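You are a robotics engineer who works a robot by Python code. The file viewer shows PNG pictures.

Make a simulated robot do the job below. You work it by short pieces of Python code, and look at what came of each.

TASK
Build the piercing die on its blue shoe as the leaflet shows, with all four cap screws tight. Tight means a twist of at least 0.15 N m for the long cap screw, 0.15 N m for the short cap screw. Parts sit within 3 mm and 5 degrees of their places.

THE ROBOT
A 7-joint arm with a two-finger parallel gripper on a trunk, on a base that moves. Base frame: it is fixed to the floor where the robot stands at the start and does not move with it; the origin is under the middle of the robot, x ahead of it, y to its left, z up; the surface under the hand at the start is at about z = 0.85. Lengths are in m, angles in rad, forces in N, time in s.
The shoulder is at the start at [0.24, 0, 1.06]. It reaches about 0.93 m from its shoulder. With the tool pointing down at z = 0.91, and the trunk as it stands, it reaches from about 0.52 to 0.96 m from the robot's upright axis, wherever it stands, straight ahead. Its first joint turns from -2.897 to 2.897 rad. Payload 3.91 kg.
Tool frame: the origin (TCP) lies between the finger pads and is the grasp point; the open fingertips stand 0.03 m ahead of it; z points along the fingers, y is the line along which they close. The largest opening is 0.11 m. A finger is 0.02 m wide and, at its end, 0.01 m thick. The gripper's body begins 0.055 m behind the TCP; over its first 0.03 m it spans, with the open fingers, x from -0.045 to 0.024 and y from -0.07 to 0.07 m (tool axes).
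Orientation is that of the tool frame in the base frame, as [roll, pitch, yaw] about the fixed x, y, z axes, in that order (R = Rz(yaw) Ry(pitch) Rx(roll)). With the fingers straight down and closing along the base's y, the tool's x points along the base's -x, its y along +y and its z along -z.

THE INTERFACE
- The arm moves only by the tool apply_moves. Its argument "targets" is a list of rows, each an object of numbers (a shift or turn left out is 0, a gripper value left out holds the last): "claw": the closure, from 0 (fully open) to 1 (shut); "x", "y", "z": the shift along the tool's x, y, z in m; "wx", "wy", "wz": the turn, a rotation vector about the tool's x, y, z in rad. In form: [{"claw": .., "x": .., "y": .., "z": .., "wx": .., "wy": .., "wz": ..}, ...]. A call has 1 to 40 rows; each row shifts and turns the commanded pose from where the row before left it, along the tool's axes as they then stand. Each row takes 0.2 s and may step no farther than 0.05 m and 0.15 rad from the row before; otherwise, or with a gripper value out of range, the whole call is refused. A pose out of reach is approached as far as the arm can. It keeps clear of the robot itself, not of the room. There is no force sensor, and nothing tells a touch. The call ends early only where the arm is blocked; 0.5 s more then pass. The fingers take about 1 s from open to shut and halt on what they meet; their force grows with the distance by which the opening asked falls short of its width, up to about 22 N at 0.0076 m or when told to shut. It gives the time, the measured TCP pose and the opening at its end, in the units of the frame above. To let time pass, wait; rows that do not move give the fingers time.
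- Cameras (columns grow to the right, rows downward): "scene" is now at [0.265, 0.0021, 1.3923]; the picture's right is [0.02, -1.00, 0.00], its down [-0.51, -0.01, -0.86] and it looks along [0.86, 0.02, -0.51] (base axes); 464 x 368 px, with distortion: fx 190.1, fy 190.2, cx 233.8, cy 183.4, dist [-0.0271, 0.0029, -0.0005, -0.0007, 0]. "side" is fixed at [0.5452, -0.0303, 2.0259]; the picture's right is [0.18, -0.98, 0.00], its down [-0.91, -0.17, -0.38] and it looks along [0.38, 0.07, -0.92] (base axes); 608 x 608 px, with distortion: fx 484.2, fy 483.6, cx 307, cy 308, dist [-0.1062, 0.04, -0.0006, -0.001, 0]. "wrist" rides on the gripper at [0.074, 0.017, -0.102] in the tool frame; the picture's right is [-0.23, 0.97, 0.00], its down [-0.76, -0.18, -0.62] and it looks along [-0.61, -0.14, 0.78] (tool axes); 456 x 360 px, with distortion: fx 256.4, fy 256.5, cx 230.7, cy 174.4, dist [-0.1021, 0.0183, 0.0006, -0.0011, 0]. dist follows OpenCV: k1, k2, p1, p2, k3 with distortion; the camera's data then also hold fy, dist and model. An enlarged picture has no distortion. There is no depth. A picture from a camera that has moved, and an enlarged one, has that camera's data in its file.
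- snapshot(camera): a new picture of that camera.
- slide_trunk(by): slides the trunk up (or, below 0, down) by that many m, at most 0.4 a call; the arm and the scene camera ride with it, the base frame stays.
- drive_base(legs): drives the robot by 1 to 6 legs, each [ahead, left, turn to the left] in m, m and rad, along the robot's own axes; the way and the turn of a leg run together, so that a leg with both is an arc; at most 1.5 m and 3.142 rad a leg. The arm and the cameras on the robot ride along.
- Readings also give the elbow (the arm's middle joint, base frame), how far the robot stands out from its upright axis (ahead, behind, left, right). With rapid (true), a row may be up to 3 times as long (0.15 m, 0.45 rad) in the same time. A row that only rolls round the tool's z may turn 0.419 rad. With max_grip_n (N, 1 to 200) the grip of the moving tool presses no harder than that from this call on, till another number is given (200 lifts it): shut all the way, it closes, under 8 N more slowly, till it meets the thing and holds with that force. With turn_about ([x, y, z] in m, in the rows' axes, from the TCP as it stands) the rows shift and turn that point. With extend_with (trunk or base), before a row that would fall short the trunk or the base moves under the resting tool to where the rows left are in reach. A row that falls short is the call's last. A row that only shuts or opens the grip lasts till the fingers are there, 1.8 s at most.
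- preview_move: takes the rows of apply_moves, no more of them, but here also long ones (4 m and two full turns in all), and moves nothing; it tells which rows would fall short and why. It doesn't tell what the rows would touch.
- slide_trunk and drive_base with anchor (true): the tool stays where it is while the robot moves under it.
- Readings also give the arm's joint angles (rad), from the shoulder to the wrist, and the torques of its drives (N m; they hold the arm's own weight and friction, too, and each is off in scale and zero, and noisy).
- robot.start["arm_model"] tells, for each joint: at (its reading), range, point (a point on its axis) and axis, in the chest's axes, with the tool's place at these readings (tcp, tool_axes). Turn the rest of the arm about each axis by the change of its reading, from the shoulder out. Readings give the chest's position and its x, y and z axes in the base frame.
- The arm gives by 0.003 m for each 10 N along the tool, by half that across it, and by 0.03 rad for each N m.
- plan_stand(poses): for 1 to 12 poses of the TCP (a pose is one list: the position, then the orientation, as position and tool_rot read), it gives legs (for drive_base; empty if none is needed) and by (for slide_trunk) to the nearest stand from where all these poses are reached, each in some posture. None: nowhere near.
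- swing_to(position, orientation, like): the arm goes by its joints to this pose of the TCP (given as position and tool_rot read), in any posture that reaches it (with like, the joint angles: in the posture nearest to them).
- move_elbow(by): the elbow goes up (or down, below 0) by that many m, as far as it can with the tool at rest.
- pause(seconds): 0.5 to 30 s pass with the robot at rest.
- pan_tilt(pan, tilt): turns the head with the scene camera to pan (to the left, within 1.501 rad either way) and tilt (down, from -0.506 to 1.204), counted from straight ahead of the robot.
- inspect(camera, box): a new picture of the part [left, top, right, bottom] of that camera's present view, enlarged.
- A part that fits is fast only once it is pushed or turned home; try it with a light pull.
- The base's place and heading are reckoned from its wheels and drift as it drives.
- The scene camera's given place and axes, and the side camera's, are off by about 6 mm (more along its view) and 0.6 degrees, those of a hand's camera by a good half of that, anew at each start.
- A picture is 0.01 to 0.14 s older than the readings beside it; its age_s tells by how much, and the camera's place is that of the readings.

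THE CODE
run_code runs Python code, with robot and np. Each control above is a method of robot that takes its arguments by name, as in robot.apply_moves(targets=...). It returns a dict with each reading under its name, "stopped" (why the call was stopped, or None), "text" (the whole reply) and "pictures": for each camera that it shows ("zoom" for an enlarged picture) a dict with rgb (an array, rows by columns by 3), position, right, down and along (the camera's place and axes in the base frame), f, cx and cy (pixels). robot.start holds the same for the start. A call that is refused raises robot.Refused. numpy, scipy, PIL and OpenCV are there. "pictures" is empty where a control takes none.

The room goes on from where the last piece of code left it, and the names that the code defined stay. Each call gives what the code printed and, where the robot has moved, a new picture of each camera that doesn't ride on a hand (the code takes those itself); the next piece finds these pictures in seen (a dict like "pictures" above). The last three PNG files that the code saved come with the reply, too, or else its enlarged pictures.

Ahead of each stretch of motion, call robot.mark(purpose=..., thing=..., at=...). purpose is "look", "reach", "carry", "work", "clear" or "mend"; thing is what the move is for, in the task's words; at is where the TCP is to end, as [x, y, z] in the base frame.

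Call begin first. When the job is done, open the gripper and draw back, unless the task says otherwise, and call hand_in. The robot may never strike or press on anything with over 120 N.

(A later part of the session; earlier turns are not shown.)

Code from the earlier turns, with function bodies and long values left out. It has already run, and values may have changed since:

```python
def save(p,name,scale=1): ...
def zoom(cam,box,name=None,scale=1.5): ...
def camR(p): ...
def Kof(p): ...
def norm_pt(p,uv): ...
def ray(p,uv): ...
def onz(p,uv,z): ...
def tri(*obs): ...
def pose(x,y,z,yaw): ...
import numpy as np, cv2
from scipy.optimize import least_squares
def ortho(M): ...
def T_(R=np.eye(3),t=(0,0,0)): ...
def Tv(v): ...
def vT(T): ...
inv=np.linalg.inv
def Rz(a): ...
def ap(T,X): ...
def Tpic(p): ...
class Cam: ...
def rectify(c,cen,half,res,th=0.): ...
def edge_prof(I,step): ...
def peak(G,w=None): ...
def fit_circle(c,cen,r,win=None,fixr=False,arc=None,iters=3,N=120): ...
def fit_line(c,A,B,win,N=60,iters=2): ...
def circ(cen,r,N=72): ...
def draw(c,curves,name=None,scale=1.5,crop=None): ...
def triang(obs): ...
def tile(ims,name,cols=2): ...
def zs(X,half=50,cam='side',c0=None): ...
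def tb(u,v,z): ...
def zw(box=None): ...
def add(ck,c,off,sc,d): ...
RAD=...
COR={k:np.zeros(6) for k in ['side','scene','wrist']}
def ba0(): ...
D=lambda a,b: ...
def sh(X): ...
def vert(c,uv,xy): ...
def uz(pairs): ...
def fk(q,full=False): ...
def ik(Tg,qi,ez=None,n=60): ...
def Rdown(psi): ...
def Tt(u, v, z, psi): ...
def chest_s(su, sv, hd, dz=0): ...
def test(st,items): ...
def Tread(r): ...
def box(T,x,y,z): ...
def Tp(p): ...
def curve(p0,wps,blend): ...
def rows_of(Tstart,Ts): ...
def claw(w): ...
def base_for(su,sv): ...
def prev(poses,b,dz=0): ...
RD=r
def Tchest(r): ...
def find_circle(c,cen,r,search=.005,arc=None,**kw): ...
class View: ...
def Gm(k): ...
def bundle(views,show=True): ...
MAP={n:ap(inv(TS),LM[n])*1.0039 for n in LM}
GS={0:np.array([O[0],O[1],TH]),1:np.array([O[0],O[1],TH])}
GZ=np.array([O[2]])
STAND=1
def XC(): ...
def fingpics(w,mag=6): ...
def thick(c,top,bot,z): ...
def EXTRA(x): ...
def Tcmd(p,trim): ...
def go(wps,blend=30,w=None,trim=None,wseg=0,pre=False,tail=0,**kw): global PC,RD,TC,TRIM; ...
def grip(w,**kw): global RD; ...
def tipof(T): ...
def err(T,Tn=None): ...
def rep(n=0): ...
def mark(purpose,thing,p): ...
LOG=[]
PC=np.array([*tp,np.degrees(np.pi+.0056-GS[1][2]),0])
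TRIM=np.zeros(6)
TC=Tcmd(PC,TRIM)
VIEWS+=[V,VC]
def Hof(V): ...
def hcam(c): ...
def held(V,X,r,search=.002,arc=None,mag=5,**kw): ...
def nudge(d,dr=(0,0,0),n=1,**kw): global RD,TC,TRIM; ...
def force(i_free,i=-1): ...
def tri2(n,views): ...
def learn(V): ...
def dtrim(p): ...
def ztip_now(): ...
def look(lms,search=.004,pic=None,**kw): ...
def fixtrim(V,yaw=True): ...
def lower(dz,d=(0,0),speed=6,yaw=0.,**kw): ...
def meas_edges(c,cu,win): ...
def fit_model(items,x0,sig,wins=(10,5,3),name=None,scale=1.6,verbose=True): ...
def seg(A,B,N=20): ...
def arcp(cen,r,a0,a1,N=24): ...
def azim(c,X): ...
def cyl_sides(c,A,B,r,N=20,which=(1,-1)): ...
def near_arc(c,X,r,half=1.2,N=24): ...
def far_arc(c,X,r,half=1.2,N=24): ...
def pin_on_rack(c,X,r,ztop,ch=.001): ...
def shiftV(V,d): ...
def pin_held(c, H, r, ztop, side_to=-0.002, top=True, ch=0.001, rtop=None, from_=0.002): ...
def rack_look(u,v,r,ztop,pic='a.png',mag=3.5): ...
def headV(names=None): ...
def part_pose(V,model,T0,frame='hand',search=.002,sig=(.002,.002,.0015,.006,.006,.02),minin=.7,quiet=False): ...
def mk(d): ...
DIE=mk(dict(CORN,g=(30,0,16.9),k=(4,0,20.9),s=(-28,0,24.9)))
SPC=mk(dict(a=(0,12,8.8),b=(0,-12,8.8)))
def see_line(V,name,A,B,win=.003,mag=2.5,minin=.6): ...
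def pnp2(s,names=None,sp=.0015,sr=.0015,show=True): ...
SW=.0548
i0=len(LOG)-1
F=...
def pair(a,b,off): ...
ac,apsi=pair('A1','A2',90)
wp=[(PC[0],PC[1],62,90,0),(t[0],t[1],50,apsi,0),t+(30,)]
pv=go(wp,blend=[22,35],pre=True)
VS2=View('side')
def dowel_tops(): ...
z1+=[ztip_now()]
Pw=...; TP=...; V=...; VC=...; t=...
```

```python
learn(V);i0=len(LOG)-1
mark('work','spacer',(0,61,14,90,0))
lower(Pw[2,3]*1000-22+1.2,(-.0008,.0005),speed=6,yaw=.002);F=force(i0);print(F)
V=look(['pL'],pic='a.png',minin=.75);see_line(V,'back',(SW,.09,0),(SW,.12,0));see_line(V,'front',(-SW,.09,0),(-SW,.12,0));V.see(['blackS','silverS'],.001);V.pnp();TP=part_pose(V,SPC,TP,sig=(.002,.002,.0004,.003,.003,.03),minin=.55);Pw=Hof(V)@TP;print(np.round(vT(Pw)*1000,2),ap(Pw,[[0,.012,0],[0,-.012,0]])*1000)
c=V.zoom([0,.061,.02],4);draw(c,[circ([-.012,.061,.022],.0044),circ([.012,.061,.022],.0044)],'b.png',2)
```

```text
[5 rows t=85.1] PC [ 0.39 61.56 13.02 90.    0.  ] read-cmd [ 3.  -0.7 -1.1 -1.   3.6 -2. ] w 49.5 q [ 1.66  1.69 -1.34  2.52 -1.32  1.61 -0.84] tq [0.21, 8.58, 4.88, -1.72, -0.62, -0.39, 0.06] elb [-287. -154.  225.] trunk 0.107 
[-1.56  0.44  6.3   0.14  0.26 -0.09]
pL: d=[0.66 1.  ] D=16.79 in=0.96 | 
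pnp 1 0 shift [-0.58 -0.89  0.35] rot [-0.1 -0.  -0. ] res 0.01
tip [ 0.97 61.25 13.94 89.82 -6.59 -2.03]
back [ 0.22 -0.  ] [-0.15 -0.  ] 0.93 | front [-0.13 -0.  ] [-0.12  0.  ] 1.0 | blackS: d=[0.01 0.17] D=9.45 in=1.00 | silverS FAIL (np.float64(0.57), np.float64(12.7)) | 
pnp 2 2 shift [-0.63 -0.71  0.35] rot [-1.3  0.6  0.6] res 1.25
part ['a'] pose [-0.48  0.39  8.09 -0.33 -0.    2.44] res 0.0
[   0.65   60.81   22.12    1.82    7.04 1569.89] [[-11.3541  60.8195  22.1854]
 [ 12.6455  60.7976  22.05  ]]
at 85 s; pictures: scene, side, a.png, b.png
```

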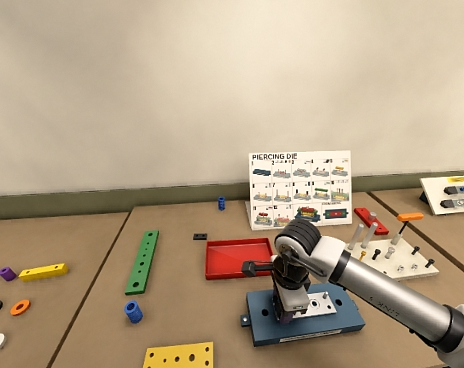

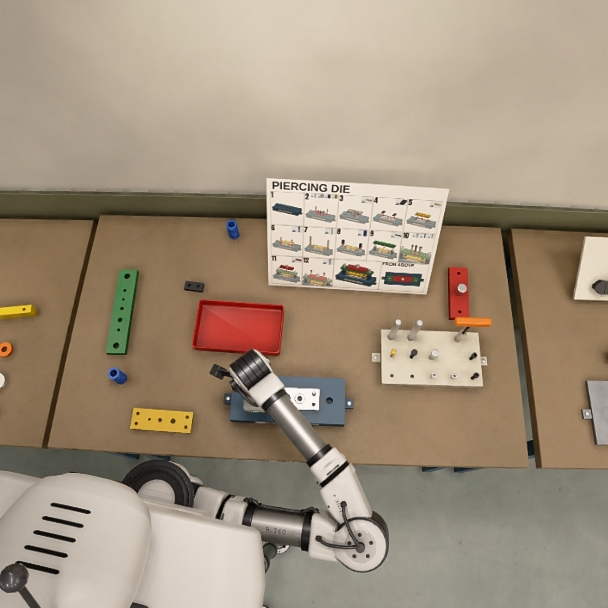

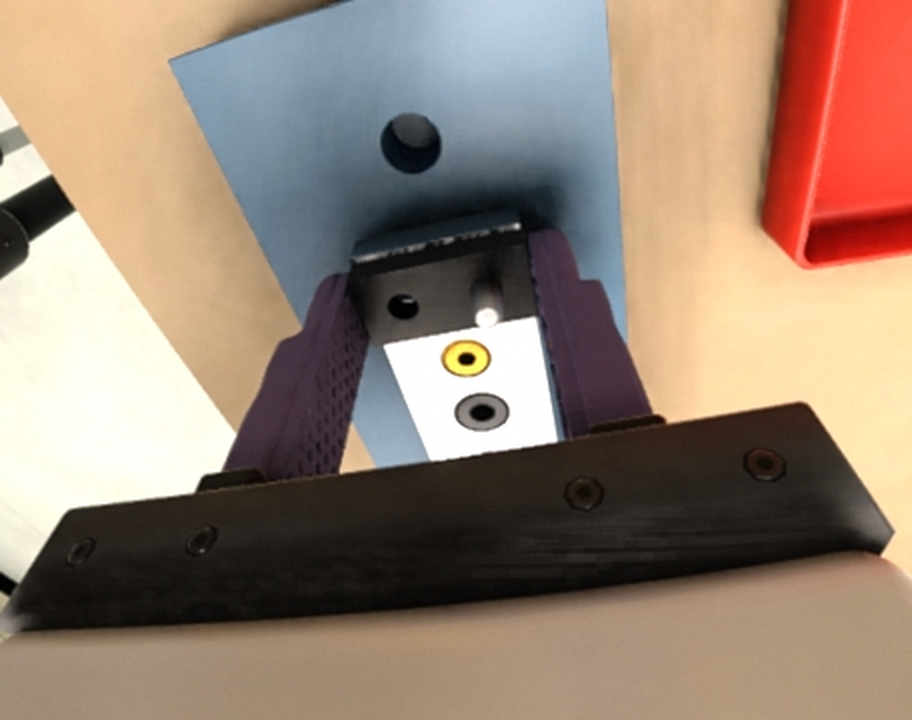

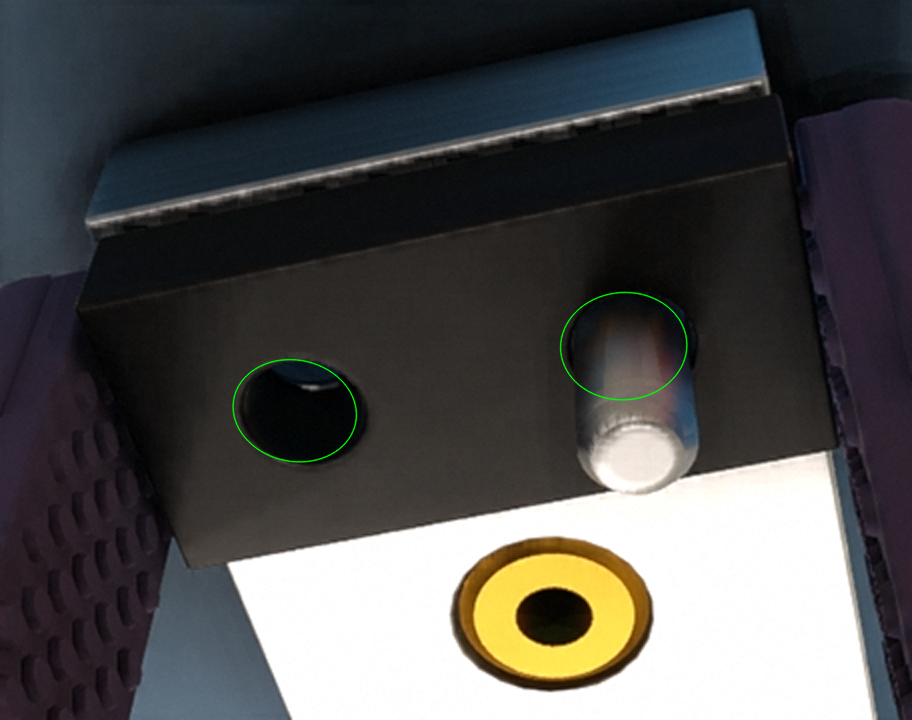

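```python
mark('clear','spacer',(0,61,55,90,0));grip(72)
bc,bpsi=pair('B1','B2',90);print(bc,bpsi)
t=(bc[0],bc[1],-3,bpsi,0)
wp=[(PC[0],PC[1],62,90,0),(t[0],t[1],45,bpsi,0),t+(30,)]
pv=go(wp,blend=[20,30],pre=True);print(pv)
if 'every' in pv[1]:
    mark('reach','second spacer',(bc[0],bc[1],-33,bpsi,0))
    go(wp,blend=[20,30],trim=dtrim(t))
    V=look(['B1','B2'],pic='a.png',search=.006)
VC=headV(['pL','pR']);VS2=View('side');dowel_tops()
```

```text
[1 rows t=86.1] PC [ 0.39 61.56 13.02 90.    0.  ] read-cmd [ 3.3 -1.1 -2.5 -1.   3.6 -2. ] w 71.9 q [ 1.66  1.68 -1.35  2.52 -1.32  1.61 -0.84] tq [0.12, 9.52, 5.76, -1.62, 0.13, -0.01, 0.07] elb [-288. -156.  225.] trunk 0.107 
[296.5936 268.6923 -25.0255] 174.29976118092964
(17, 'every row is in reach')
[17 rows t=89.9] PC [296.59 268.69  -3.   174.3    0.  ] read-cmd [ 4.9 -2.5 -0.3  4.   3.6  1. ] w 71.9 q [ 0.56  1.66 -1.51  1.64 -1.48  1.62 -2.1 ] tq [0.48, 13.85, 8.28, -0.47, 0.05, -0.08, 0.14] elb [ 58.  -5. 211.] trunk 0.107 
B1: d=[ 1.07 -0.67] D=8.75 in=0.82 | B2: d=[ 1.08 -0.8 ] D=8.77 in=0.88 | 
pnp 2 0 shift [-0.69  0.58 -0.76] rot [0.2 0.  0.2] res 0.1
tip [297.88 266.29  -3.49 174.07  -2.07   3.81]
pnp 1 0 shift [-0.12 -0.01 -0.05] rot [-0.1  0.   0. ] res 0.0
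fit [12.64 61.45 31.16  2.21] inl 0.75
fit [ 10.93 -61.34  33.74   2.92] inl 0.92
at 90 s; pictures: scene, side, a.png, b.png
```

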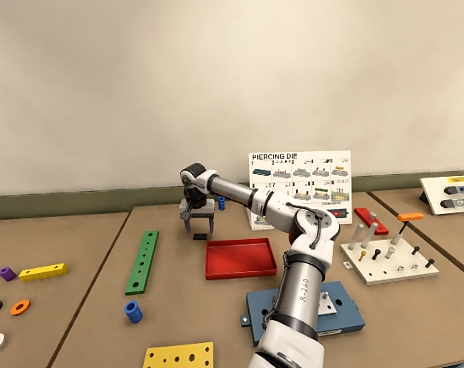

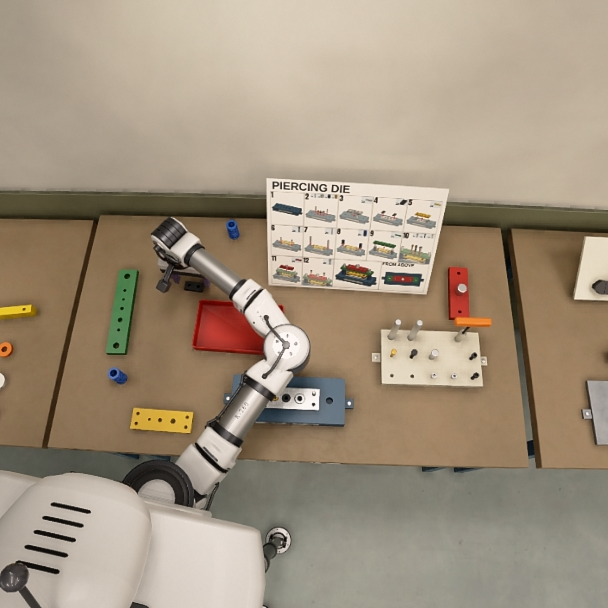

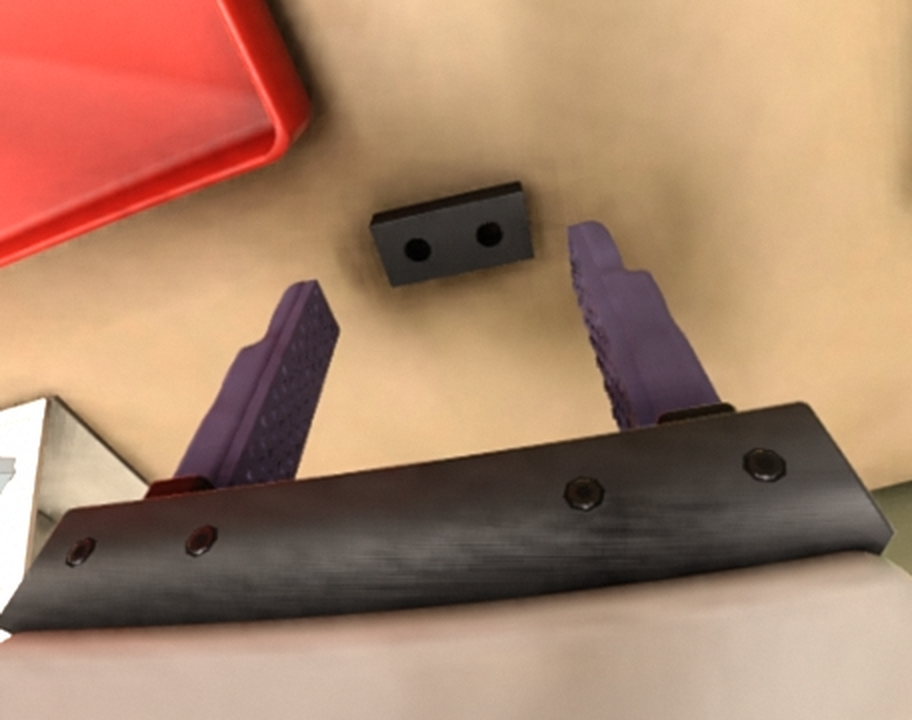

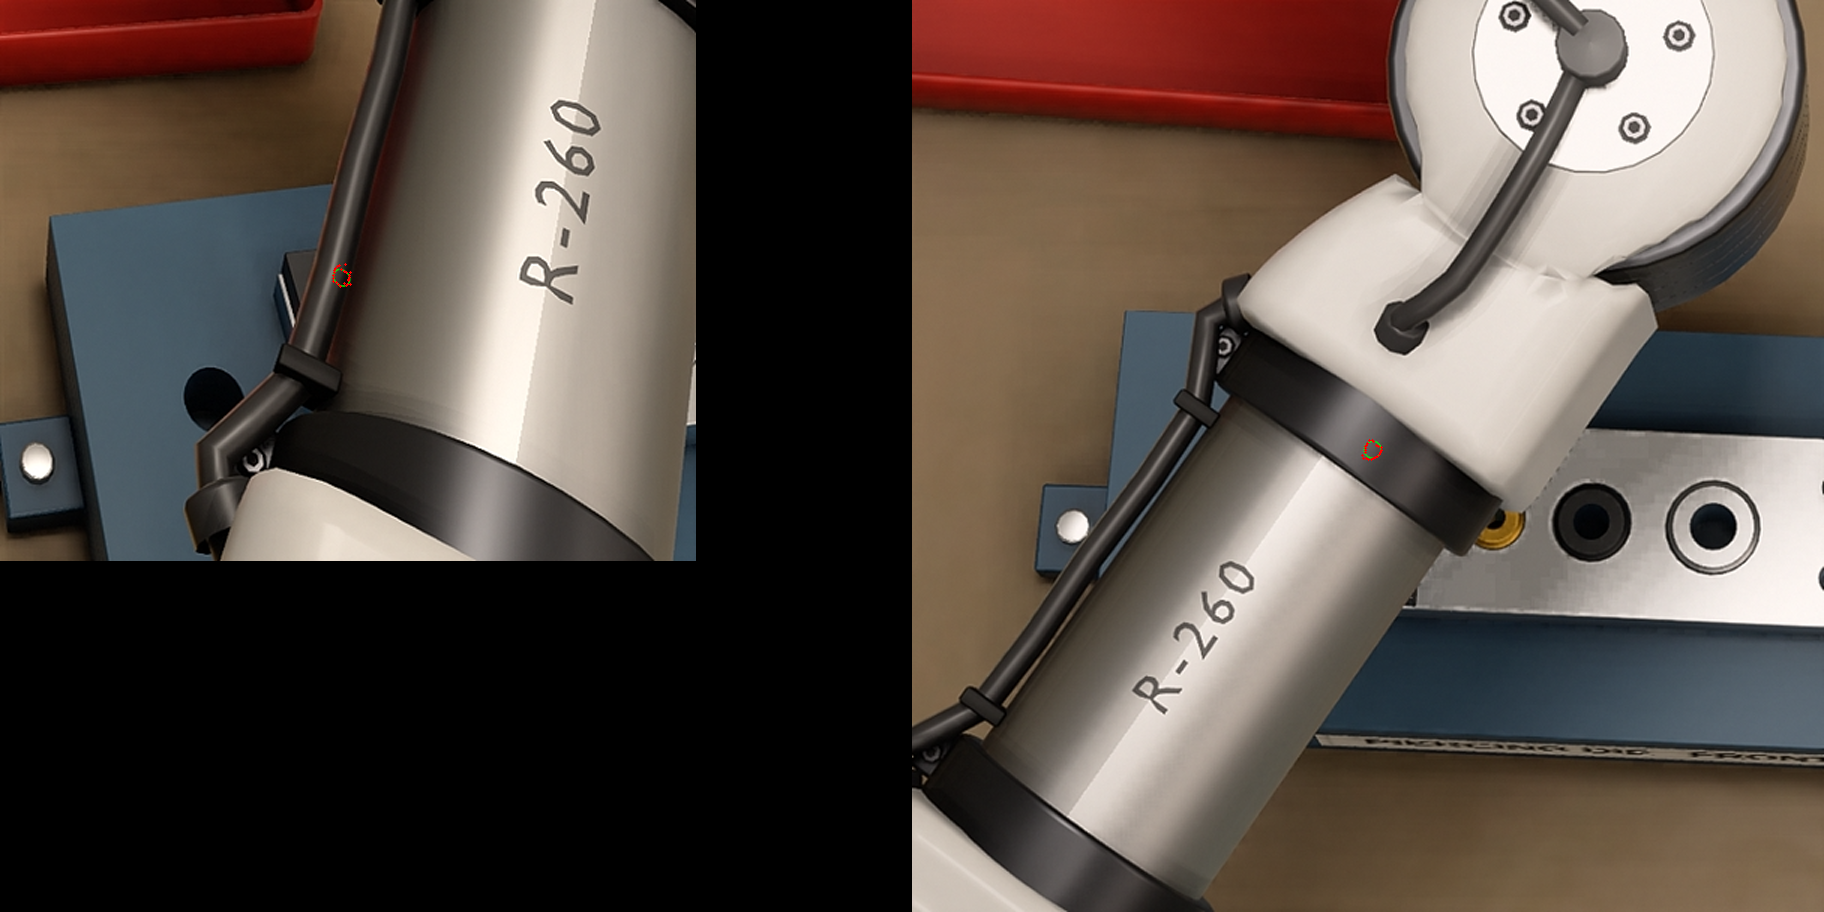

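```python
MAP['dwL']=np.array([.012,.061,.035])
learn(V)
go([(bc[0],bc[1]+.4,-33,bpsi,0,15)],trim=fixtrim(V),early=True)
V=look(['B1','B2'],quiet=True);z1=[V.tool()[2,3]-.03,ztip_now()]
grip(0);z1+=[ztip_now()];print(np.array(z1)*1000)
V=look([]);TP=part_pose(V,SPC,T_(np.eye(3),[0,0,-.025-np.mean(z1)]),search=.003,sig=(.002,.002,.0004,.003,.003,.03))
if abs(RD['gripper_width']-.049)<.005:
    mark('carry','second spacer',(0,-61,14,90,0))
    g=PC.copy();t=(TP[1,3]*1000-.4,-61-TP[0,3]*1000,42,90,0)
    go([(g[0],g[1],45,g[3],0),(t[0],t[1],64,90,0),t+(20,)],blend=[35,16],trim=dtrim(t))
    V=look(['blackS','silverS'],pic='a.png',minin=.7);see_line(V,'back',(SW,-.04,0),(SW,.0,0));see_line(V,'front',(-SW,-.03,0),(-SW,.02,0));V.pnp();TP=part_pose(V,SPC,TP,sig=(.002,.002,.0004,.003,.003,.03),minin=.55);Pw=Hof(V)@TP;print(np.round(vT(Pw)*1000,2))
    VC=headV(['pL','goldS','blackS']);Pc=part_pose(VC,SPC,Pw,frame='shoe',sig=(.002,.002,.0003,.002,.002,.01),minin=.55);c=VC.zoom([0,-0.05,.03],5);draw(c,[circ(ap(Pw,[0,y,0]),.0044) for y in(-.012,.012)],'b.png',2)
```

```text
[3 rows t=90.9] PC [296.59 269.09 -33.   174.3    0.  ] read-cmd [ 2.6 -1.7 -1.3  4.   3.6 -3.1] w 71.9 q [ 0.56  1.62 -1.55  1.66 -1.52  1.58 -2.09] tq [-0.49, 13.45, 7.99, -0.78, 0.0, -0.08, 0.09] elb [ 58.  -6. 195.] trunk 0.107 
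pnp 2 0 shift [-1.05 -0.09 -0.98] rot [ 0.2 -0.1  0.4] res 0.31
tip [295.17 269.67 -32.67 174.1   -1.81   3.02]
[1 rows t=92.1] PC [296.59 269.09 -33.   174.3    0.  ] read-cmd [ 2.6 -1.5 -1.4  3.   3.7 -3.1] w 49.4 q [ 0.56  1.62 -1.55  1.66 -1.52  1.58 -2.09] tq [-0.09, 13.92, 8.22, -0.51, 0.12, 0.01, 0.09] elb [ 58.  -6. 195.] trunk 0.107 
[-32.6658 -32.6819 -32.782 ]

tip [296.25 269.92 -31.81 174.14  -1.26   1.51]
part ['a', 'b'] pose [-1.56  0.33  7.61 -0.15 -0.    3.61] res 0.19
[16 rows t=95.8] PC [ -0.07 -59.44  42.    90.     0.  ] read-cmd [ 3.8 -1.4 -0.2 -1.   0.6  1.9] w 49.4 q [ 1.84  1.73 -1.34  2.26 -1.3   1.64 -1.26] tq [0.31, 9.95, 7.3, -1.53, 0.04, -0.07, 0.13] elb [-351. -138.  242.] trunk 0.107 
blackS: d=[-0.34 -0.82] D=9.50 in=1.00 | silverS: d=[-0.85 -0.51] D=12.39 in=1.00 | 
pnp 2 0 shift [0.91 0.92 1.43] rot [ 0.6  3.2 -7.7] res 2.46
tip [  2.2  -60.42  43.15  90.45  -3.9   -0.28]
back [ 0.59 -0.  ] [0.28 0.  ] 1.0 | front [-0.23  0.  ] [-0.58  0.  ] 1.0 | pnp 2 2 shift [0.42 0.9  0.67] rot [-0.   2.  -1.5] res 3.74
part ['a', 'b'] pose [-1.57  0.37  7.59 -0.17 -0.    4.61] res 0.02
[   1.27  -62.04   50.02   -0.39    2.05 1577.72]
pnp 3 0 shift [-0.09  0.01  0.12] rot [-0.1 -0.3 -0.4] res 0.78
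part ['a', 'b'] pose [   0.94  -62.04   50.01   -0.36    2.08 1574.82] res 0.22
at 96 s; pictures: scene, side, a.png, b.png
```

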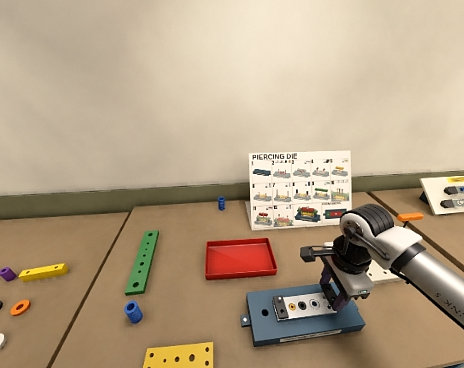

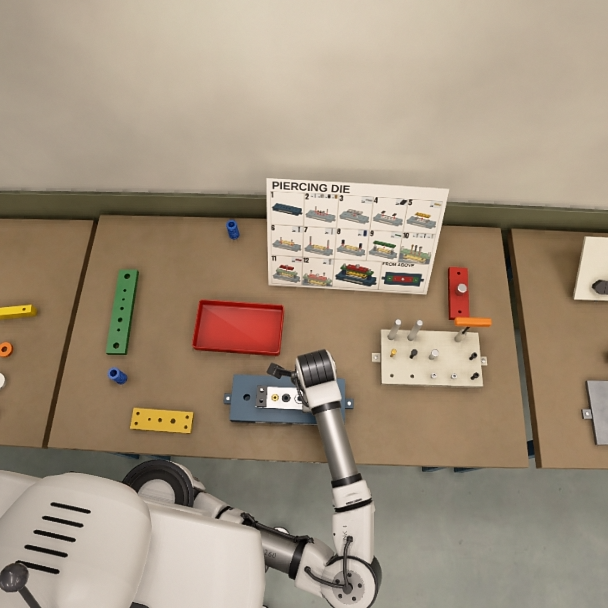

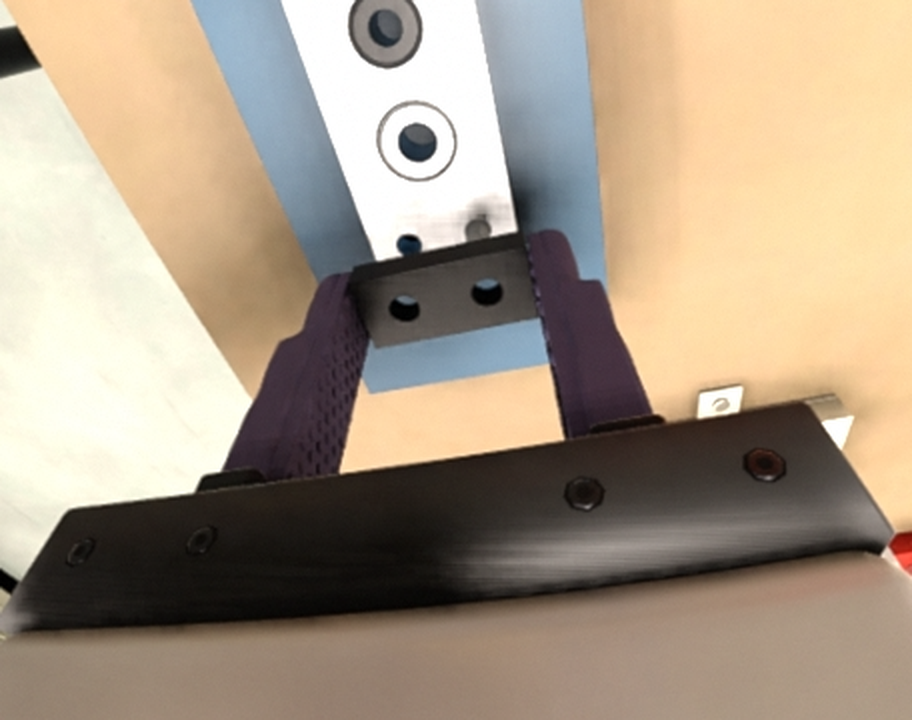

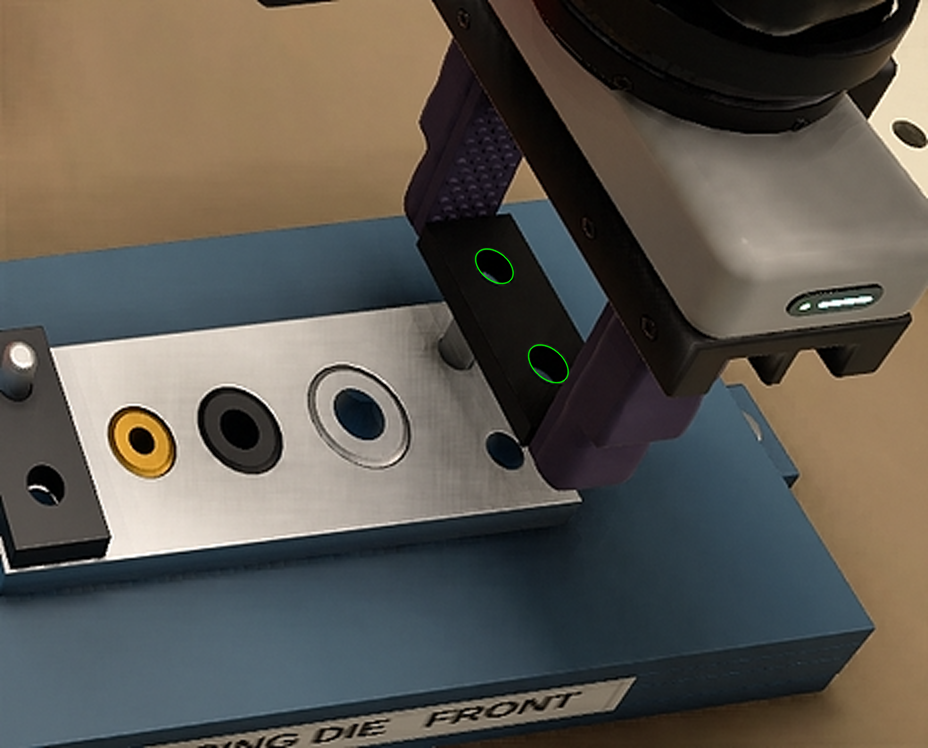

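```python
MAP['goldS']=np.array([-.03,30.24,12.23])/1e3;MAP['silverS']=np.array([-.18,-27.97,12.21])/1e3;MAP['blackS']=np.array([-.15,4.29,12.24])/1e3
V.pnp();Pw=Hof(V)@TP;print(np.round(vT(Pw)*1000,2));VC.pnp();Pc=part_pose(VC,SPC,Pw,frame='shoe',sig=(.002,.002,.0003,.002,.002,.01),minin=.55)
learn(V);i0=len(LOG)-1;Pm=(vT(Pw)+vT(Pc))/2
mark('work','second spacer',(0,-61,14,90,0))
lower(Pm[2]*1000-22+1.2,(-.0002-Pm[0],-.0611-Pm[1]),speed=6,yaw=np.pi/2-Pm[5]);F=force(i0);print(F)
V=look(['blackS','silverS'],minin=.7);see_line(V,'back',(SW,-.04,0),(SW,.0,0));see_line(V,'front',(-SW,-.03,0),(-SW,.01,0));V.pnp();TP=part_pose(V,SPC,TP,sig=(.002,.002,.0004,.003,.003,.03),minin=.55);Pw=Hof(V)@TP;print(np.round(vT(Pw)*1000,2),ap(Pw,[[0,.012,0],[0,-.012,0]])*1000)
c=V.zoom([0,-.061,.02],4);draw(c,[circ([-.012,-.061,.022],.0044),circ([.012,-.061,.022],.0044)],'b.png',2)
```

```text
pnp 2 2 shift [0.25 0.87 0.55] rot [0.3 1.2 0.7] res 0.48
[   1.02  -61.99   49.87   -0.93    1.31 1575.48]
pnp 3 0 shift [-0.02 -0.02 -0.17] rot [-0.1 -0.2 -0.2] res 0.12
part ['a', 'b'] pose [   0.91  -61.98   49.86   -0.88    1.36 1573.69] res 0.23
[5 rows t=97.0] PC [ -0.07 -59.44  12.93  90.     0.  ] read-cmd [ 2.7 -1.5 -0.1 -0.  -1.6 -3.3] w 49.4 q [ 1.85  1.7  -1.41  2.29 -1.36  1.61 -1.25] tq [-0.4, 10.14, 5.5, -1.26, 0.28, 0.34, 0.11] elb [-351. -139.  230.] trunk 0.107 
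[ 0.91 -0.15  3.7  -0.03 -0.19 -0.02]
blackS: d=[-1.13 -0.05] D=9.47 in=1.00 | silverS: d=[-1.19  0.17] D=12.38 in=1.00 | 
pnp 2 0 shift [1.27 0.12 0.87] rot [ 0.1  0.6 -0.5] res 0.26
tip [ -0.54 -59.37  14.64  89.43  -0.33   0.78]
back [0.27 0.  ] [-0.1 -0. ] 0.95 | front [-0.17 -0.  ] [-0.12 -0.  ] 1.0 | pnp 2 2 shift [1.17 0.05 0.77] rot [0.6 0.7 0.5] res 1.1
part ['a', 'b'] pose [-1.62  0.4   7.53 -0.26 -0.    3.11] res 0.1
[  -1.01  -61.02   22.03    0.26   -1.39 1563.22] [[-13.0078 -60.9335  22.0171]
 [ 10.9915 -61.1153  22.0342]]
at 97 s; pictures: scene, side, b.png
```

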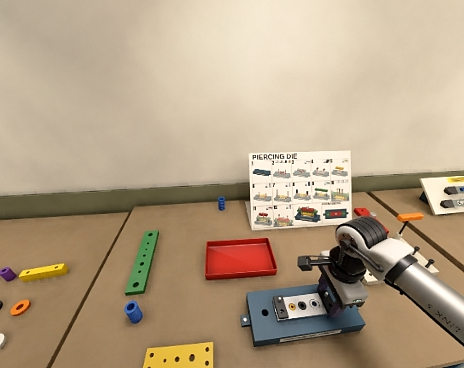

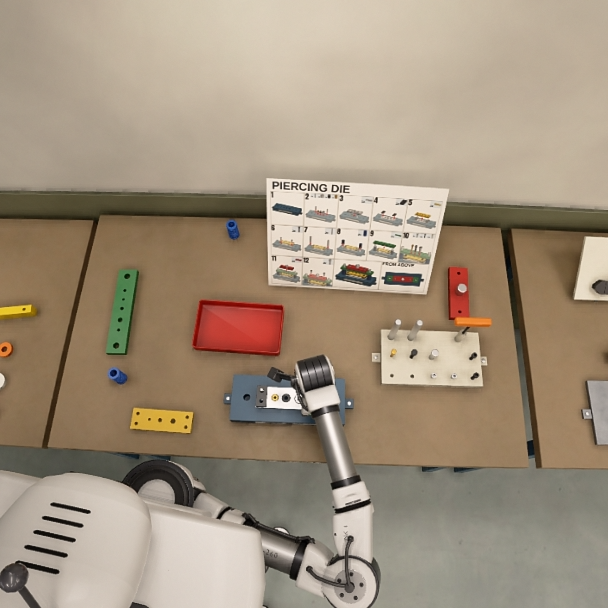

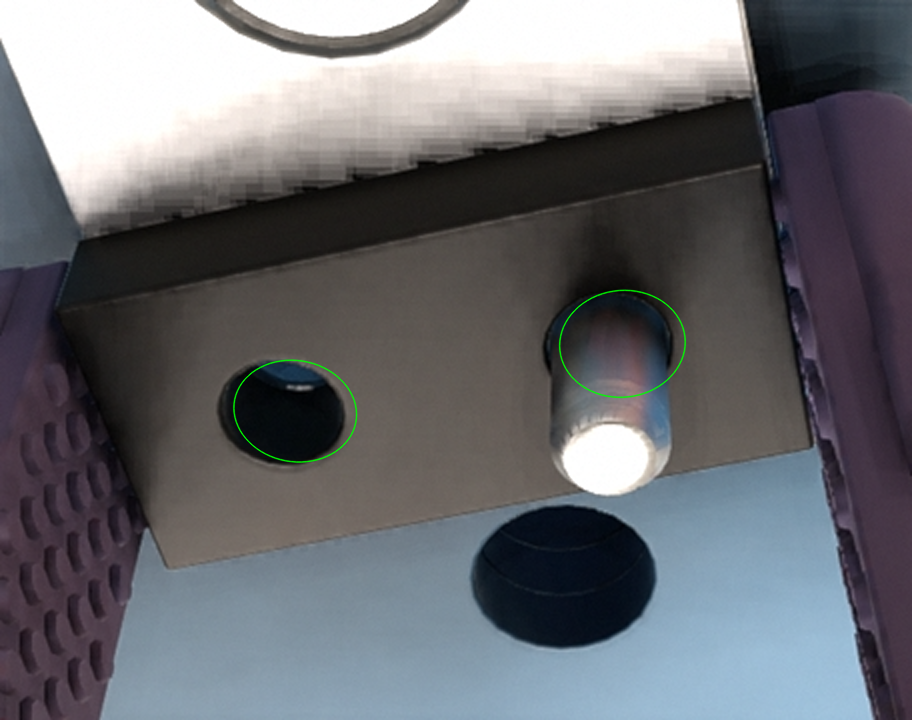

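```python
nudge([.0011,0,.0008],(0,0,.003))
V=look(['blackS','silverS'],minin=.7);see_line(V,'back',(SW,-.04,0),(SW,.0,0));see_line(V,'front',(-SW,-.03,0),(-SW,.01,0));V.pnp();TP=part_pose(V,SPC,TP,sig=(.002,.002,.0004,.003,.003,.03),minin=.55);Pw=Hof(V)@TP;print(np.round(vT(Pw)*1000,2),ap(Pw,[[0,.012,0],[0,-.012,0]])*1000)
c=V.zoom([0,-.061,.02],4);draw(c,[circ([-.012,-.061,.022],.0044),circ([.012,-.061,.022],.0044)],'b.png',1.5)
print(ap(inv(Gm(1)),np.array(RD['chest position'])+[.1,0,0])*1000)
for st in [(-300,-40,-8.3),(-290,-60,-8.3),(-290,-20,-8.3)]:
    print(st);test(st,dict(yel=(-60,302,-33,90),sL=(-12,61,35,90),sR=(-12,-61,35,90),keyR=(-12,-61,150,90),lg=(120,-450,10,90),key=(170,-420,105,90),keyup=(170,-420,175,90),post=(170,-300,75,90),pR=(0,-98,85,90),nspr=(39,423,0,90),green=(218,449,-33,2),red=(303,-435,-33,180),cen=(0,0,22,90)))
```

```text
[1 rows t=97.4] PC [ -0.07 -59.44  12.93  90.     0.  ] read-cmd [ 3.3 -0.7 -0.2  0.   0.4 -6.3] w 49.4 q [ 1.85  1.7  -1.41  2.29 -1.36  1.61 -1.25] tq [-0.4, 9.87, 6.07, -1.34, 0.07, -0.24, 0.11] elb [-351. -139.  230.] trunk 0.107 
blackS: d=[ 0.93 -0.76] D=9.54 in=1.00 | silverS: d=[ 0.95 -0.79] D=12.50 in=1.00 | 
pnp 2 0 shift [-0.94  0.74 -0.13] rot [ 0.  -0.3  0.2] res 0.12
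tip [ -0.08 -59.4   14.68  89.47  -1.53  -0.87]
back [0.29 0.  ] [-0.15 -0.  ] 0.95 | front [-0.2  0. ] [-0.13 -0.  ] 1.0 | pnp 2 2 shift [-1.07  0.66 -0.22] rot [ 0.6 -0.1  1.4] res 1.23
part ['a', 'b'] pose [-1.69  0.42  7.47 -0.36 -0.    1.88] res 0.11
[  -0.56  -61.11   22.01   -0.34    0.51 1562.73] [[-12.5637 -61.0094  22.0136]
 [ 11.4355 -61.203   22.0111]]
[-239.181   199.9101  177.2177]
(-300, -40, -8.3)
yel      err   0.0 q [-0.06  1.92 -1.7   2.1  -1.32  1.29  0.39] elbow [ 41. -33. 294.] r 0.418
sL       err   0.0 q [ 0.8   1.89 -1.36  2.42 -1.2   1.47 -0.08] elbow [ -73. -295.  294.] r 0.305
sR       err   0.0 q [ 1.24  1.89 -1.33  2.47 -1.19  1.47 -0.47] elbow [-203. -367.  294.] r 0.289
keyR     err   0.0 q [ 1.18  1.86 -1.    2.3  -0.97  1.77 -0.45] elbow [-189. -363.  294.] r 0.289
lg       err   0.0 q [ 1.32  1.93 -1.82  1.42 -1.17  1.4  -1.69] elbow [-230. -374.  294.] r 0.587
key      err   0.0 q [ 1.18  1.91 -1.58  1.24 -1.24  1.67 -1.64] elbow [-184. -361.  294.] r 0.604
keyup    err   0.0 q [ 1.12  1.89 -1.38  1.11 -1.36  1.88 -1.66] elbow [-166. -354.  294.] r 0.604
post     err   0.0 q [ 1.19  1.91 -1.55  1.59 -1.23  1.58 -1.31] elbow [-186. -362.  294.] r 0.537
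pR       err   0.0 q [ 1.32  1.88 -1.2   2.36 -1.1   1.6  -0.61] elbow [-232. -374.  294.] r 0.306
nspr     err   0.0 q [-0.36  1.93 -1.82  1.49 -1.18  1.37  0.05] elbow [ 24.  66. 294.] r 0.574
green    err   0.2 q [-0.76  1.84 -2.57  0.54 -0.56  1.38  0.86] elbow [-20. 179. 241.] r 0.712
red      err 176.6 q [ 1.    1.65 -1.6   0.95 -1.56  1.51 -3.  ] elbow [-119. -352.  200.] r 0.721
cen      err   0.0 q [ 1.01  1.89 -1.4   2.44 -1.23  1.44 -0.28] elbow [-130. -336.  294.] r 0.303
(-290, -60, -8.3)
yel      err   0.0 q [-0.13  1.92 -1.71  2.06 -1.32  1.29  0.42] elbow [ 50. -30. 294.] r 0.429
sL       err   0.0 q [ 0.73  1.89 -1.35  2.43 -1.2   1.47 -0.  ] elbow [ -46. -298.  294.] r 0.303
sR       err   0.0 q [ 1.19  1.89 -1.31  2.5  -1.18  1.47 -0.38] elbow [-177. -382.  294.] r 0.278
keyR     err   0.0 q [ 1.13  1.86 -0.98  2.33 -0.95  1.77 -0.36] elbow [-163. -377.  294.] r 0.278
lg       err   0.0 q [ 1.36  1.93 -1.77  1.52 -1.2   1.4  -1.63] elbow [-234. -397.  294.] r 0.566
key      err   0.0 q [ 1.22  1.91 -1.55  1.34 -1.25  1.67 -1.57] elbow [-187. -385.  294.] r 0.584
keyup    err   0.0 q [ 1.17  1.89 -1.35  1.22 -1.33  1.88 -1.59] elbow [-170. -379.  294.] r 0.584
post     err   0.0 q [ 1.21  1.91 -1.52  1.67 -1.23  1.58 -1.25] elbow [-182. -384.  294.] r 0.519
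pR       err   0.0 q [ 1.28  1.87 -1.18  2.4  -1.08  1.6  -0.53] elbow [-210. -392.  294.] r 0.292
nspr     err   0.0 q [-0.42  1.94 -1.84  1.44 -1.16  1.37  0.06] elbow [ 27.  66. 294.] r 0.584
green    err   0.4 q [-0.82  1.78 -2.57  0.41 -0.57  1.44  0.86] elbow [-22. 179. 221.] r 0.719
red      err 212.1 q [ 1.03  1.5  -1.34  0.97 -1.79  1.69 -3.  ] elbow [-120. -378.  155.] r 0.702
cen      err   0.0 q [ 0.95  1.89 -1.39  2.46 -1.23  1.43 -0.2 ] elbow [-102. -345.  294.] r 0.296
(-290, -20, -8.3)
yel      err   0.0 q [-0.01  1.92 -1.68  2.18 -1.33  1.29  0.42] elbow [ 51. -30. 294.] r 0.396
sL       err   0.0 q [ 0.88  1.89 -1.33  2.47 -1.19  1.47 -0.11] elbow [ -85. -292.  294.] r 0.29
sR       err   0.0 q [ 1.33  1.89 -1.32  2.49 -1.18  1.47 -0.53] elbow [-222. -354.  294.] r 0.281
keyR     err   0.0 q [ 1.27  1.86 -0.98  2.32 -0.95  1.77 -0.51] elbow [-208. -351.  294.] r 0.281
lg       err   0.0 q [ 1.34  1.94 -1.83  1.39 -1.16  1.4  -1.75] elbow [-226. -355.  294.] r 0.594
key      err   0.0 q [ 1.2   1.91 -1.59  1.21 -1.24  1.67 -1.69] elbow [-180. -343.  294.] r 0.61
keyup    err   0.0 q [ 1.14  1.89 -1.39  1.08 -1.36  1.88 -1.72] elbow [-162. -336.  294.] r 0.61
post     err   0.0 q [ 1.23  1.91 -1.55  1.59 -1.23  1.58 -1.35] elbow [-188. -346.  294.] r 0.539
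pR       err   0.0 q [ 1.4   1.87 -1.19  2.38 -1.09  1.6  -0.68] elbow [-249. -359.  294.] r 0.3
nspr     err   0.0 q [-0.3   1.93 -1.78  1.59 -1.21  1.37  0.1 ] elbow [ 40.  66. 294.] r 0.552
green    err   0.0 q [-0.68  1.95 -2.57  0.79 -0.56  1.27  0.92] elbow [ -2. 173. 279.] r 0.691
red      err   1.6 q [ 0.54  1.72 -2.57  0.27 -0.57  1.49  2.6 ] elbow [   1. -233.  200.] r 0.724
cen      err   0.0 q [ 1.09  1.89 -1.38  2.47 -1.22  1.43 -0.32] elbow [-145. -329.  294.] r 0.291
at 97 s; pictures: scene, side, b.png
```

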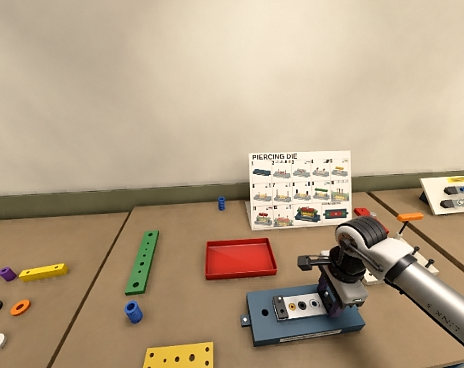

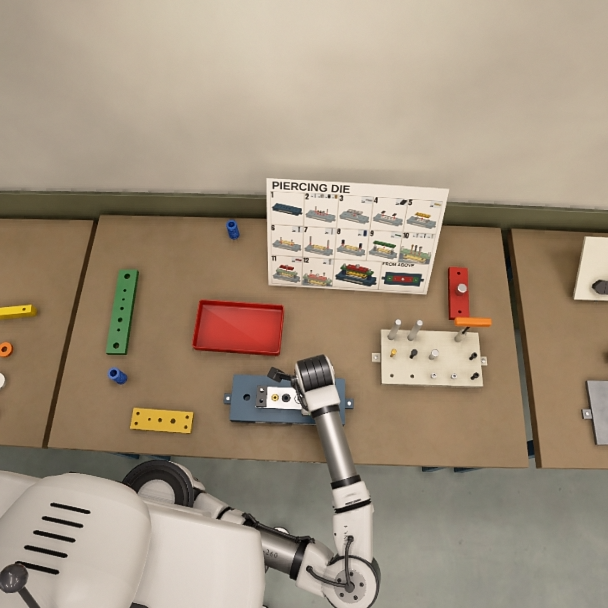

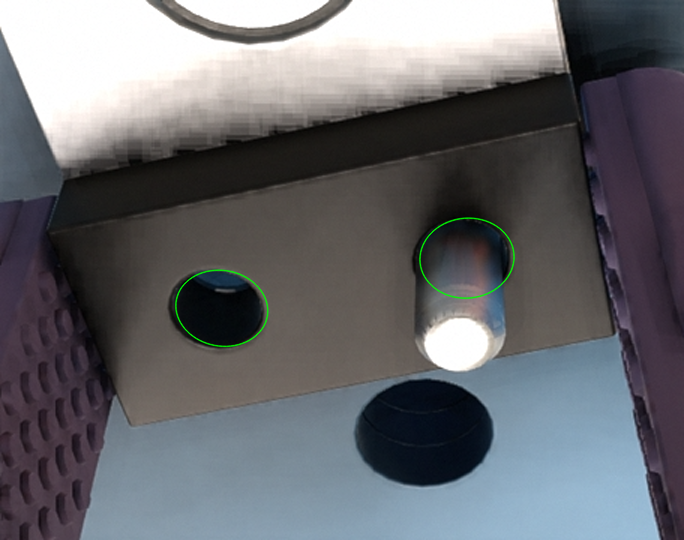

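```python
mark('clear','second spacer',(0,-61,55,90,0));grip(74)
yc=np.mean([MAP[n] for n in('y1','y2','y3','y4')],0)*1000;dd=MAP['y1']+MAP['y2']-MAP['y3']-MAP['y4'];ypsi=np.degrees(np.arctan2(dd[1],dd[0]));print(yc,ypsi)
dB=np.array([-292+239,-15-200.])
wp=[(PC[0],PC[1],65,90,0),(85,200,65,90,0),(yc[0]-dB[0],yc[1]-dB[1],45,ypsi,0)]
pv=go(wp,blend=[20,120],pre=True);print(pv)
def drive(d,turn=0.):
    """d: shift in the shoe frame (mm)"""
    global STAND,PC,TC,RD
    G=Gm(STAND);T1=inv(G)@Tpic(robot.snapshot(camera='scene')['pictures']['scene'])
    v=Tchest(RD)[:3,:3].T@G[:3,:3]@np.r_[d,0]/1000
    RD=robot.drive_base(legs=[[float(v[0]),float(v[1]),turn]]);print(RD['text'].split('\n')[0:2],RD['stopped'])
    old=STAND;STAND=max(GS)+1;GS[STAND]=GS[old].copy();return T1
def register(T1,lms,search=.008):
    global PC,TC
    VC=View('scene');VC.see(lms,search,minin=.85);ns=list(VC.obs)
    def f(x):
        T=inv(T_(Rz(x[2]),[x[0],x[1],GZ[0]]))@VC.Trep@Tv(COR['scene'])
        return np.concatenate([((lambda Y:Y[:2]/Y[2])((MAP[n]-T[:3,3])@T[:3,:3])-VC.obs[n][0])/VC.obs[n][1] for n in ns])
    o=least_squares(f,GS[STAND],x_scale=.001,loss='cauchy',f_scale=2);print('G change',np.round((o.x-GS[STAND])*1000,2),dict(zip(ns,np.round(np.linalg.norm(o.fun.reshape(-1,2),axis=1),1))));GS[STAND]=o.x;VC.update()
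    M=inv(Gm(STAND))@VC.Trep@inv(T1);yaw=np.arctan2(M[1,0],M[0,0]);h=T1[:3,3];h2=ap(M,h);M=T_(Rz(yaw),np.r_[h2[:2],h[2]]-Rz(yaw)@h)
    PC=np.r_[ap(M,PC[:3]/1000)*1000,PC[3]+np.degrees(yaw),PC[4]];TC=Tcmd(PC,TRIM);rep();print('shoulder',ap(inv(Gm(STAND))@Tchest(RD),[.1,0,0])*1000);return VC
if 'every' in pv[1]:
    mark('reach','yellow plate',(yc[0],yc[1],-33,ypsi,0))
    go(wp,blend=[20,120])
    T1=drive(dB)
    save(robot.snapshot(camera='wrist')['pictures']['wrist'],'a.png',2)
```

```text
[1 rows t=98.1] PC [ -0.07 -59.44  12.93  90.     0.  ] read-cmd [ 3.1 -1.5 -0.2  3.  -1.6 -2.3] w 73.9 q [ 1.85  1.7  -1.41  2.29 -1.37  1.61 -1.25] tq [0.0, 9.98, 6.95, -1.24, 0.1, 0.05, 0.06] elb [-351. -139.  230.] trunk 0.107 
[-60.5878 302.4588 -24.8165] 88.81150198693832
(18, 'every row is in reach')
[18 rows t=102.3] PC [ -7.59 517.46  45.    88.81   0.  ] read-cmd [ 3.3 -0.9 -2.6 -2.  -0.5  0.4] w 73.9 q [ 0.04  1.91 -1.46  2.15 -1.23  1.48  0.42] tq [0.48, 9.87, 7.27, -1.91, -0.04, -0.1, 0.02] elb [100. 171. 300.] trunk 0.107 
['clock: 104.8', 'position: [0.6646, 0.3505, 0.9566]'] None
at 105 s; pictures: scene, side, a.png
```

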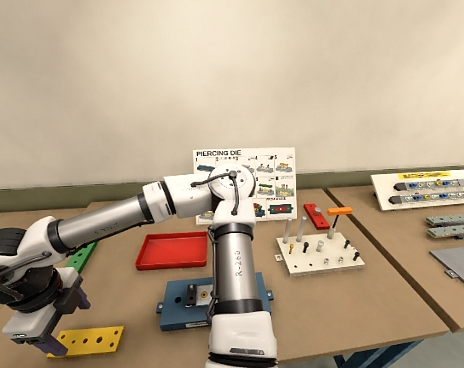

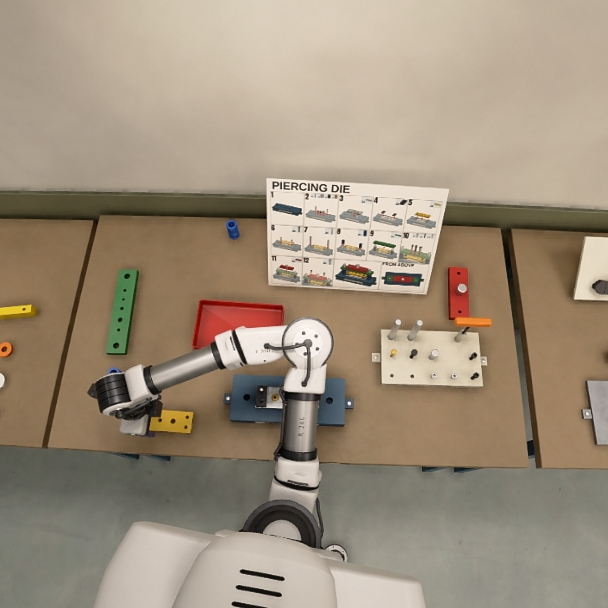

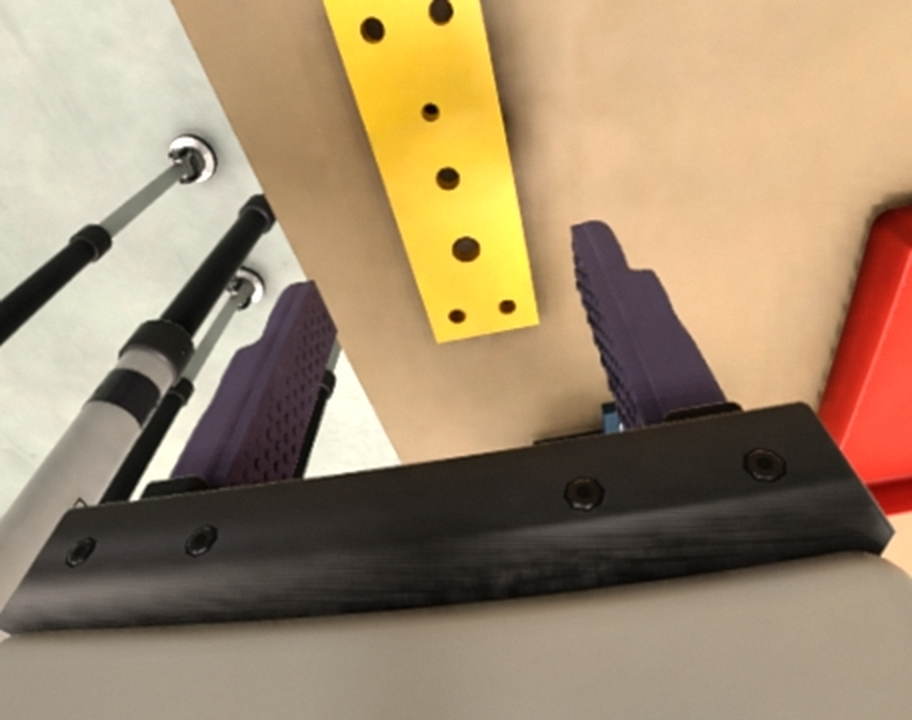

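```python
VC=register(T1,['pL','y3','y4','ys','yb','redN','redF','goldS'],.007)
YL=['y1','y2','y3','y4','yg','yb','ys']
V=look(YL,search=.004);VIEWS+=[VC,V];print(err(V.tool())*1000)
c=VC.zoom([0,.06,.02],6);save(c.rgb,'a.png',2)
```

```text
pL: d=[ 1.68 -0.03] D=16.57 in=1.00 | y3: d=[ 1.34 -0.08] D=8.47 in=1.00 | y4: d=[ 1.31 -0.14] D=8.47 in=1.00 | ys: d=[ 1.31 -0.11] D=12.64 in=1.00 | yb: d=[ 1.25 -0.12] D=9.65 in=1.00 | redN: d=[2.6  0.52] D=8.59 in=1.00 | redF: d=[2.51 0.71] D=8.50 in=1.00 | goldS: d=[ 1.73 -0.11] D=6.42 in=1.00 | 
G change [1.79 0.26 1.88] {'pL': np.float64(0.5), 'y3': np.float64(0.3), 'y4': np.float64(0.5), 'ys': np.float64(0.2), 'yb': np.float64(0.2), 'redN': np.float64(0.3), 'redF': np.float64(0.3), 'goldS': np.float64(0.7)}
[0 rows t=104.8] PC [-61.87 300.99  45.    88.82   0.  ] read-cmd [ 4.  -0.5 -2.7 -4.1 -2.5  0.5] w 73.9 q [ 0.04  1.91 -1.45  2.15 -1.23  1.48  0.42] tq [-0.19, 10.31, 6.95, -2.36, 0.08, 0.06, 0.05] elb [ 45. -45. 301.] trunk 0.108 
shoulder [-293.5781  -17.4668  177.0977]
y1: d=[-1.2  -1.31] D=8.49 in=0.84 | y2: d=[-1.17 -1.3 ] D=8.52 in=1.00 | y3: d=[-1.2  -1.04] D=8.48 in=1.00 | y4: d=[-1.18 -1.05] D=8.48 in=1.00 | yg: d=[-1.18 -1.27] D=6.71 in=1.00 | yb: d=[-1.16 -1.22] D=9.69 in=1.00 | ys: d=[-1.16 -1.17] D=12.67 in=1.00 | 
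pnp 7 0 shift [1.15 1.46 0.3 ] rot [-0.6  0.4  0.2] res 0.3
tip [-60.92 300.84  44.25  88.66  -0.78  -2.9 ]
[ 0.9488 -0.1471 -0.7543 -2.9035  0.7742 -2.8001]
at 105 s; pictures: a.png
```

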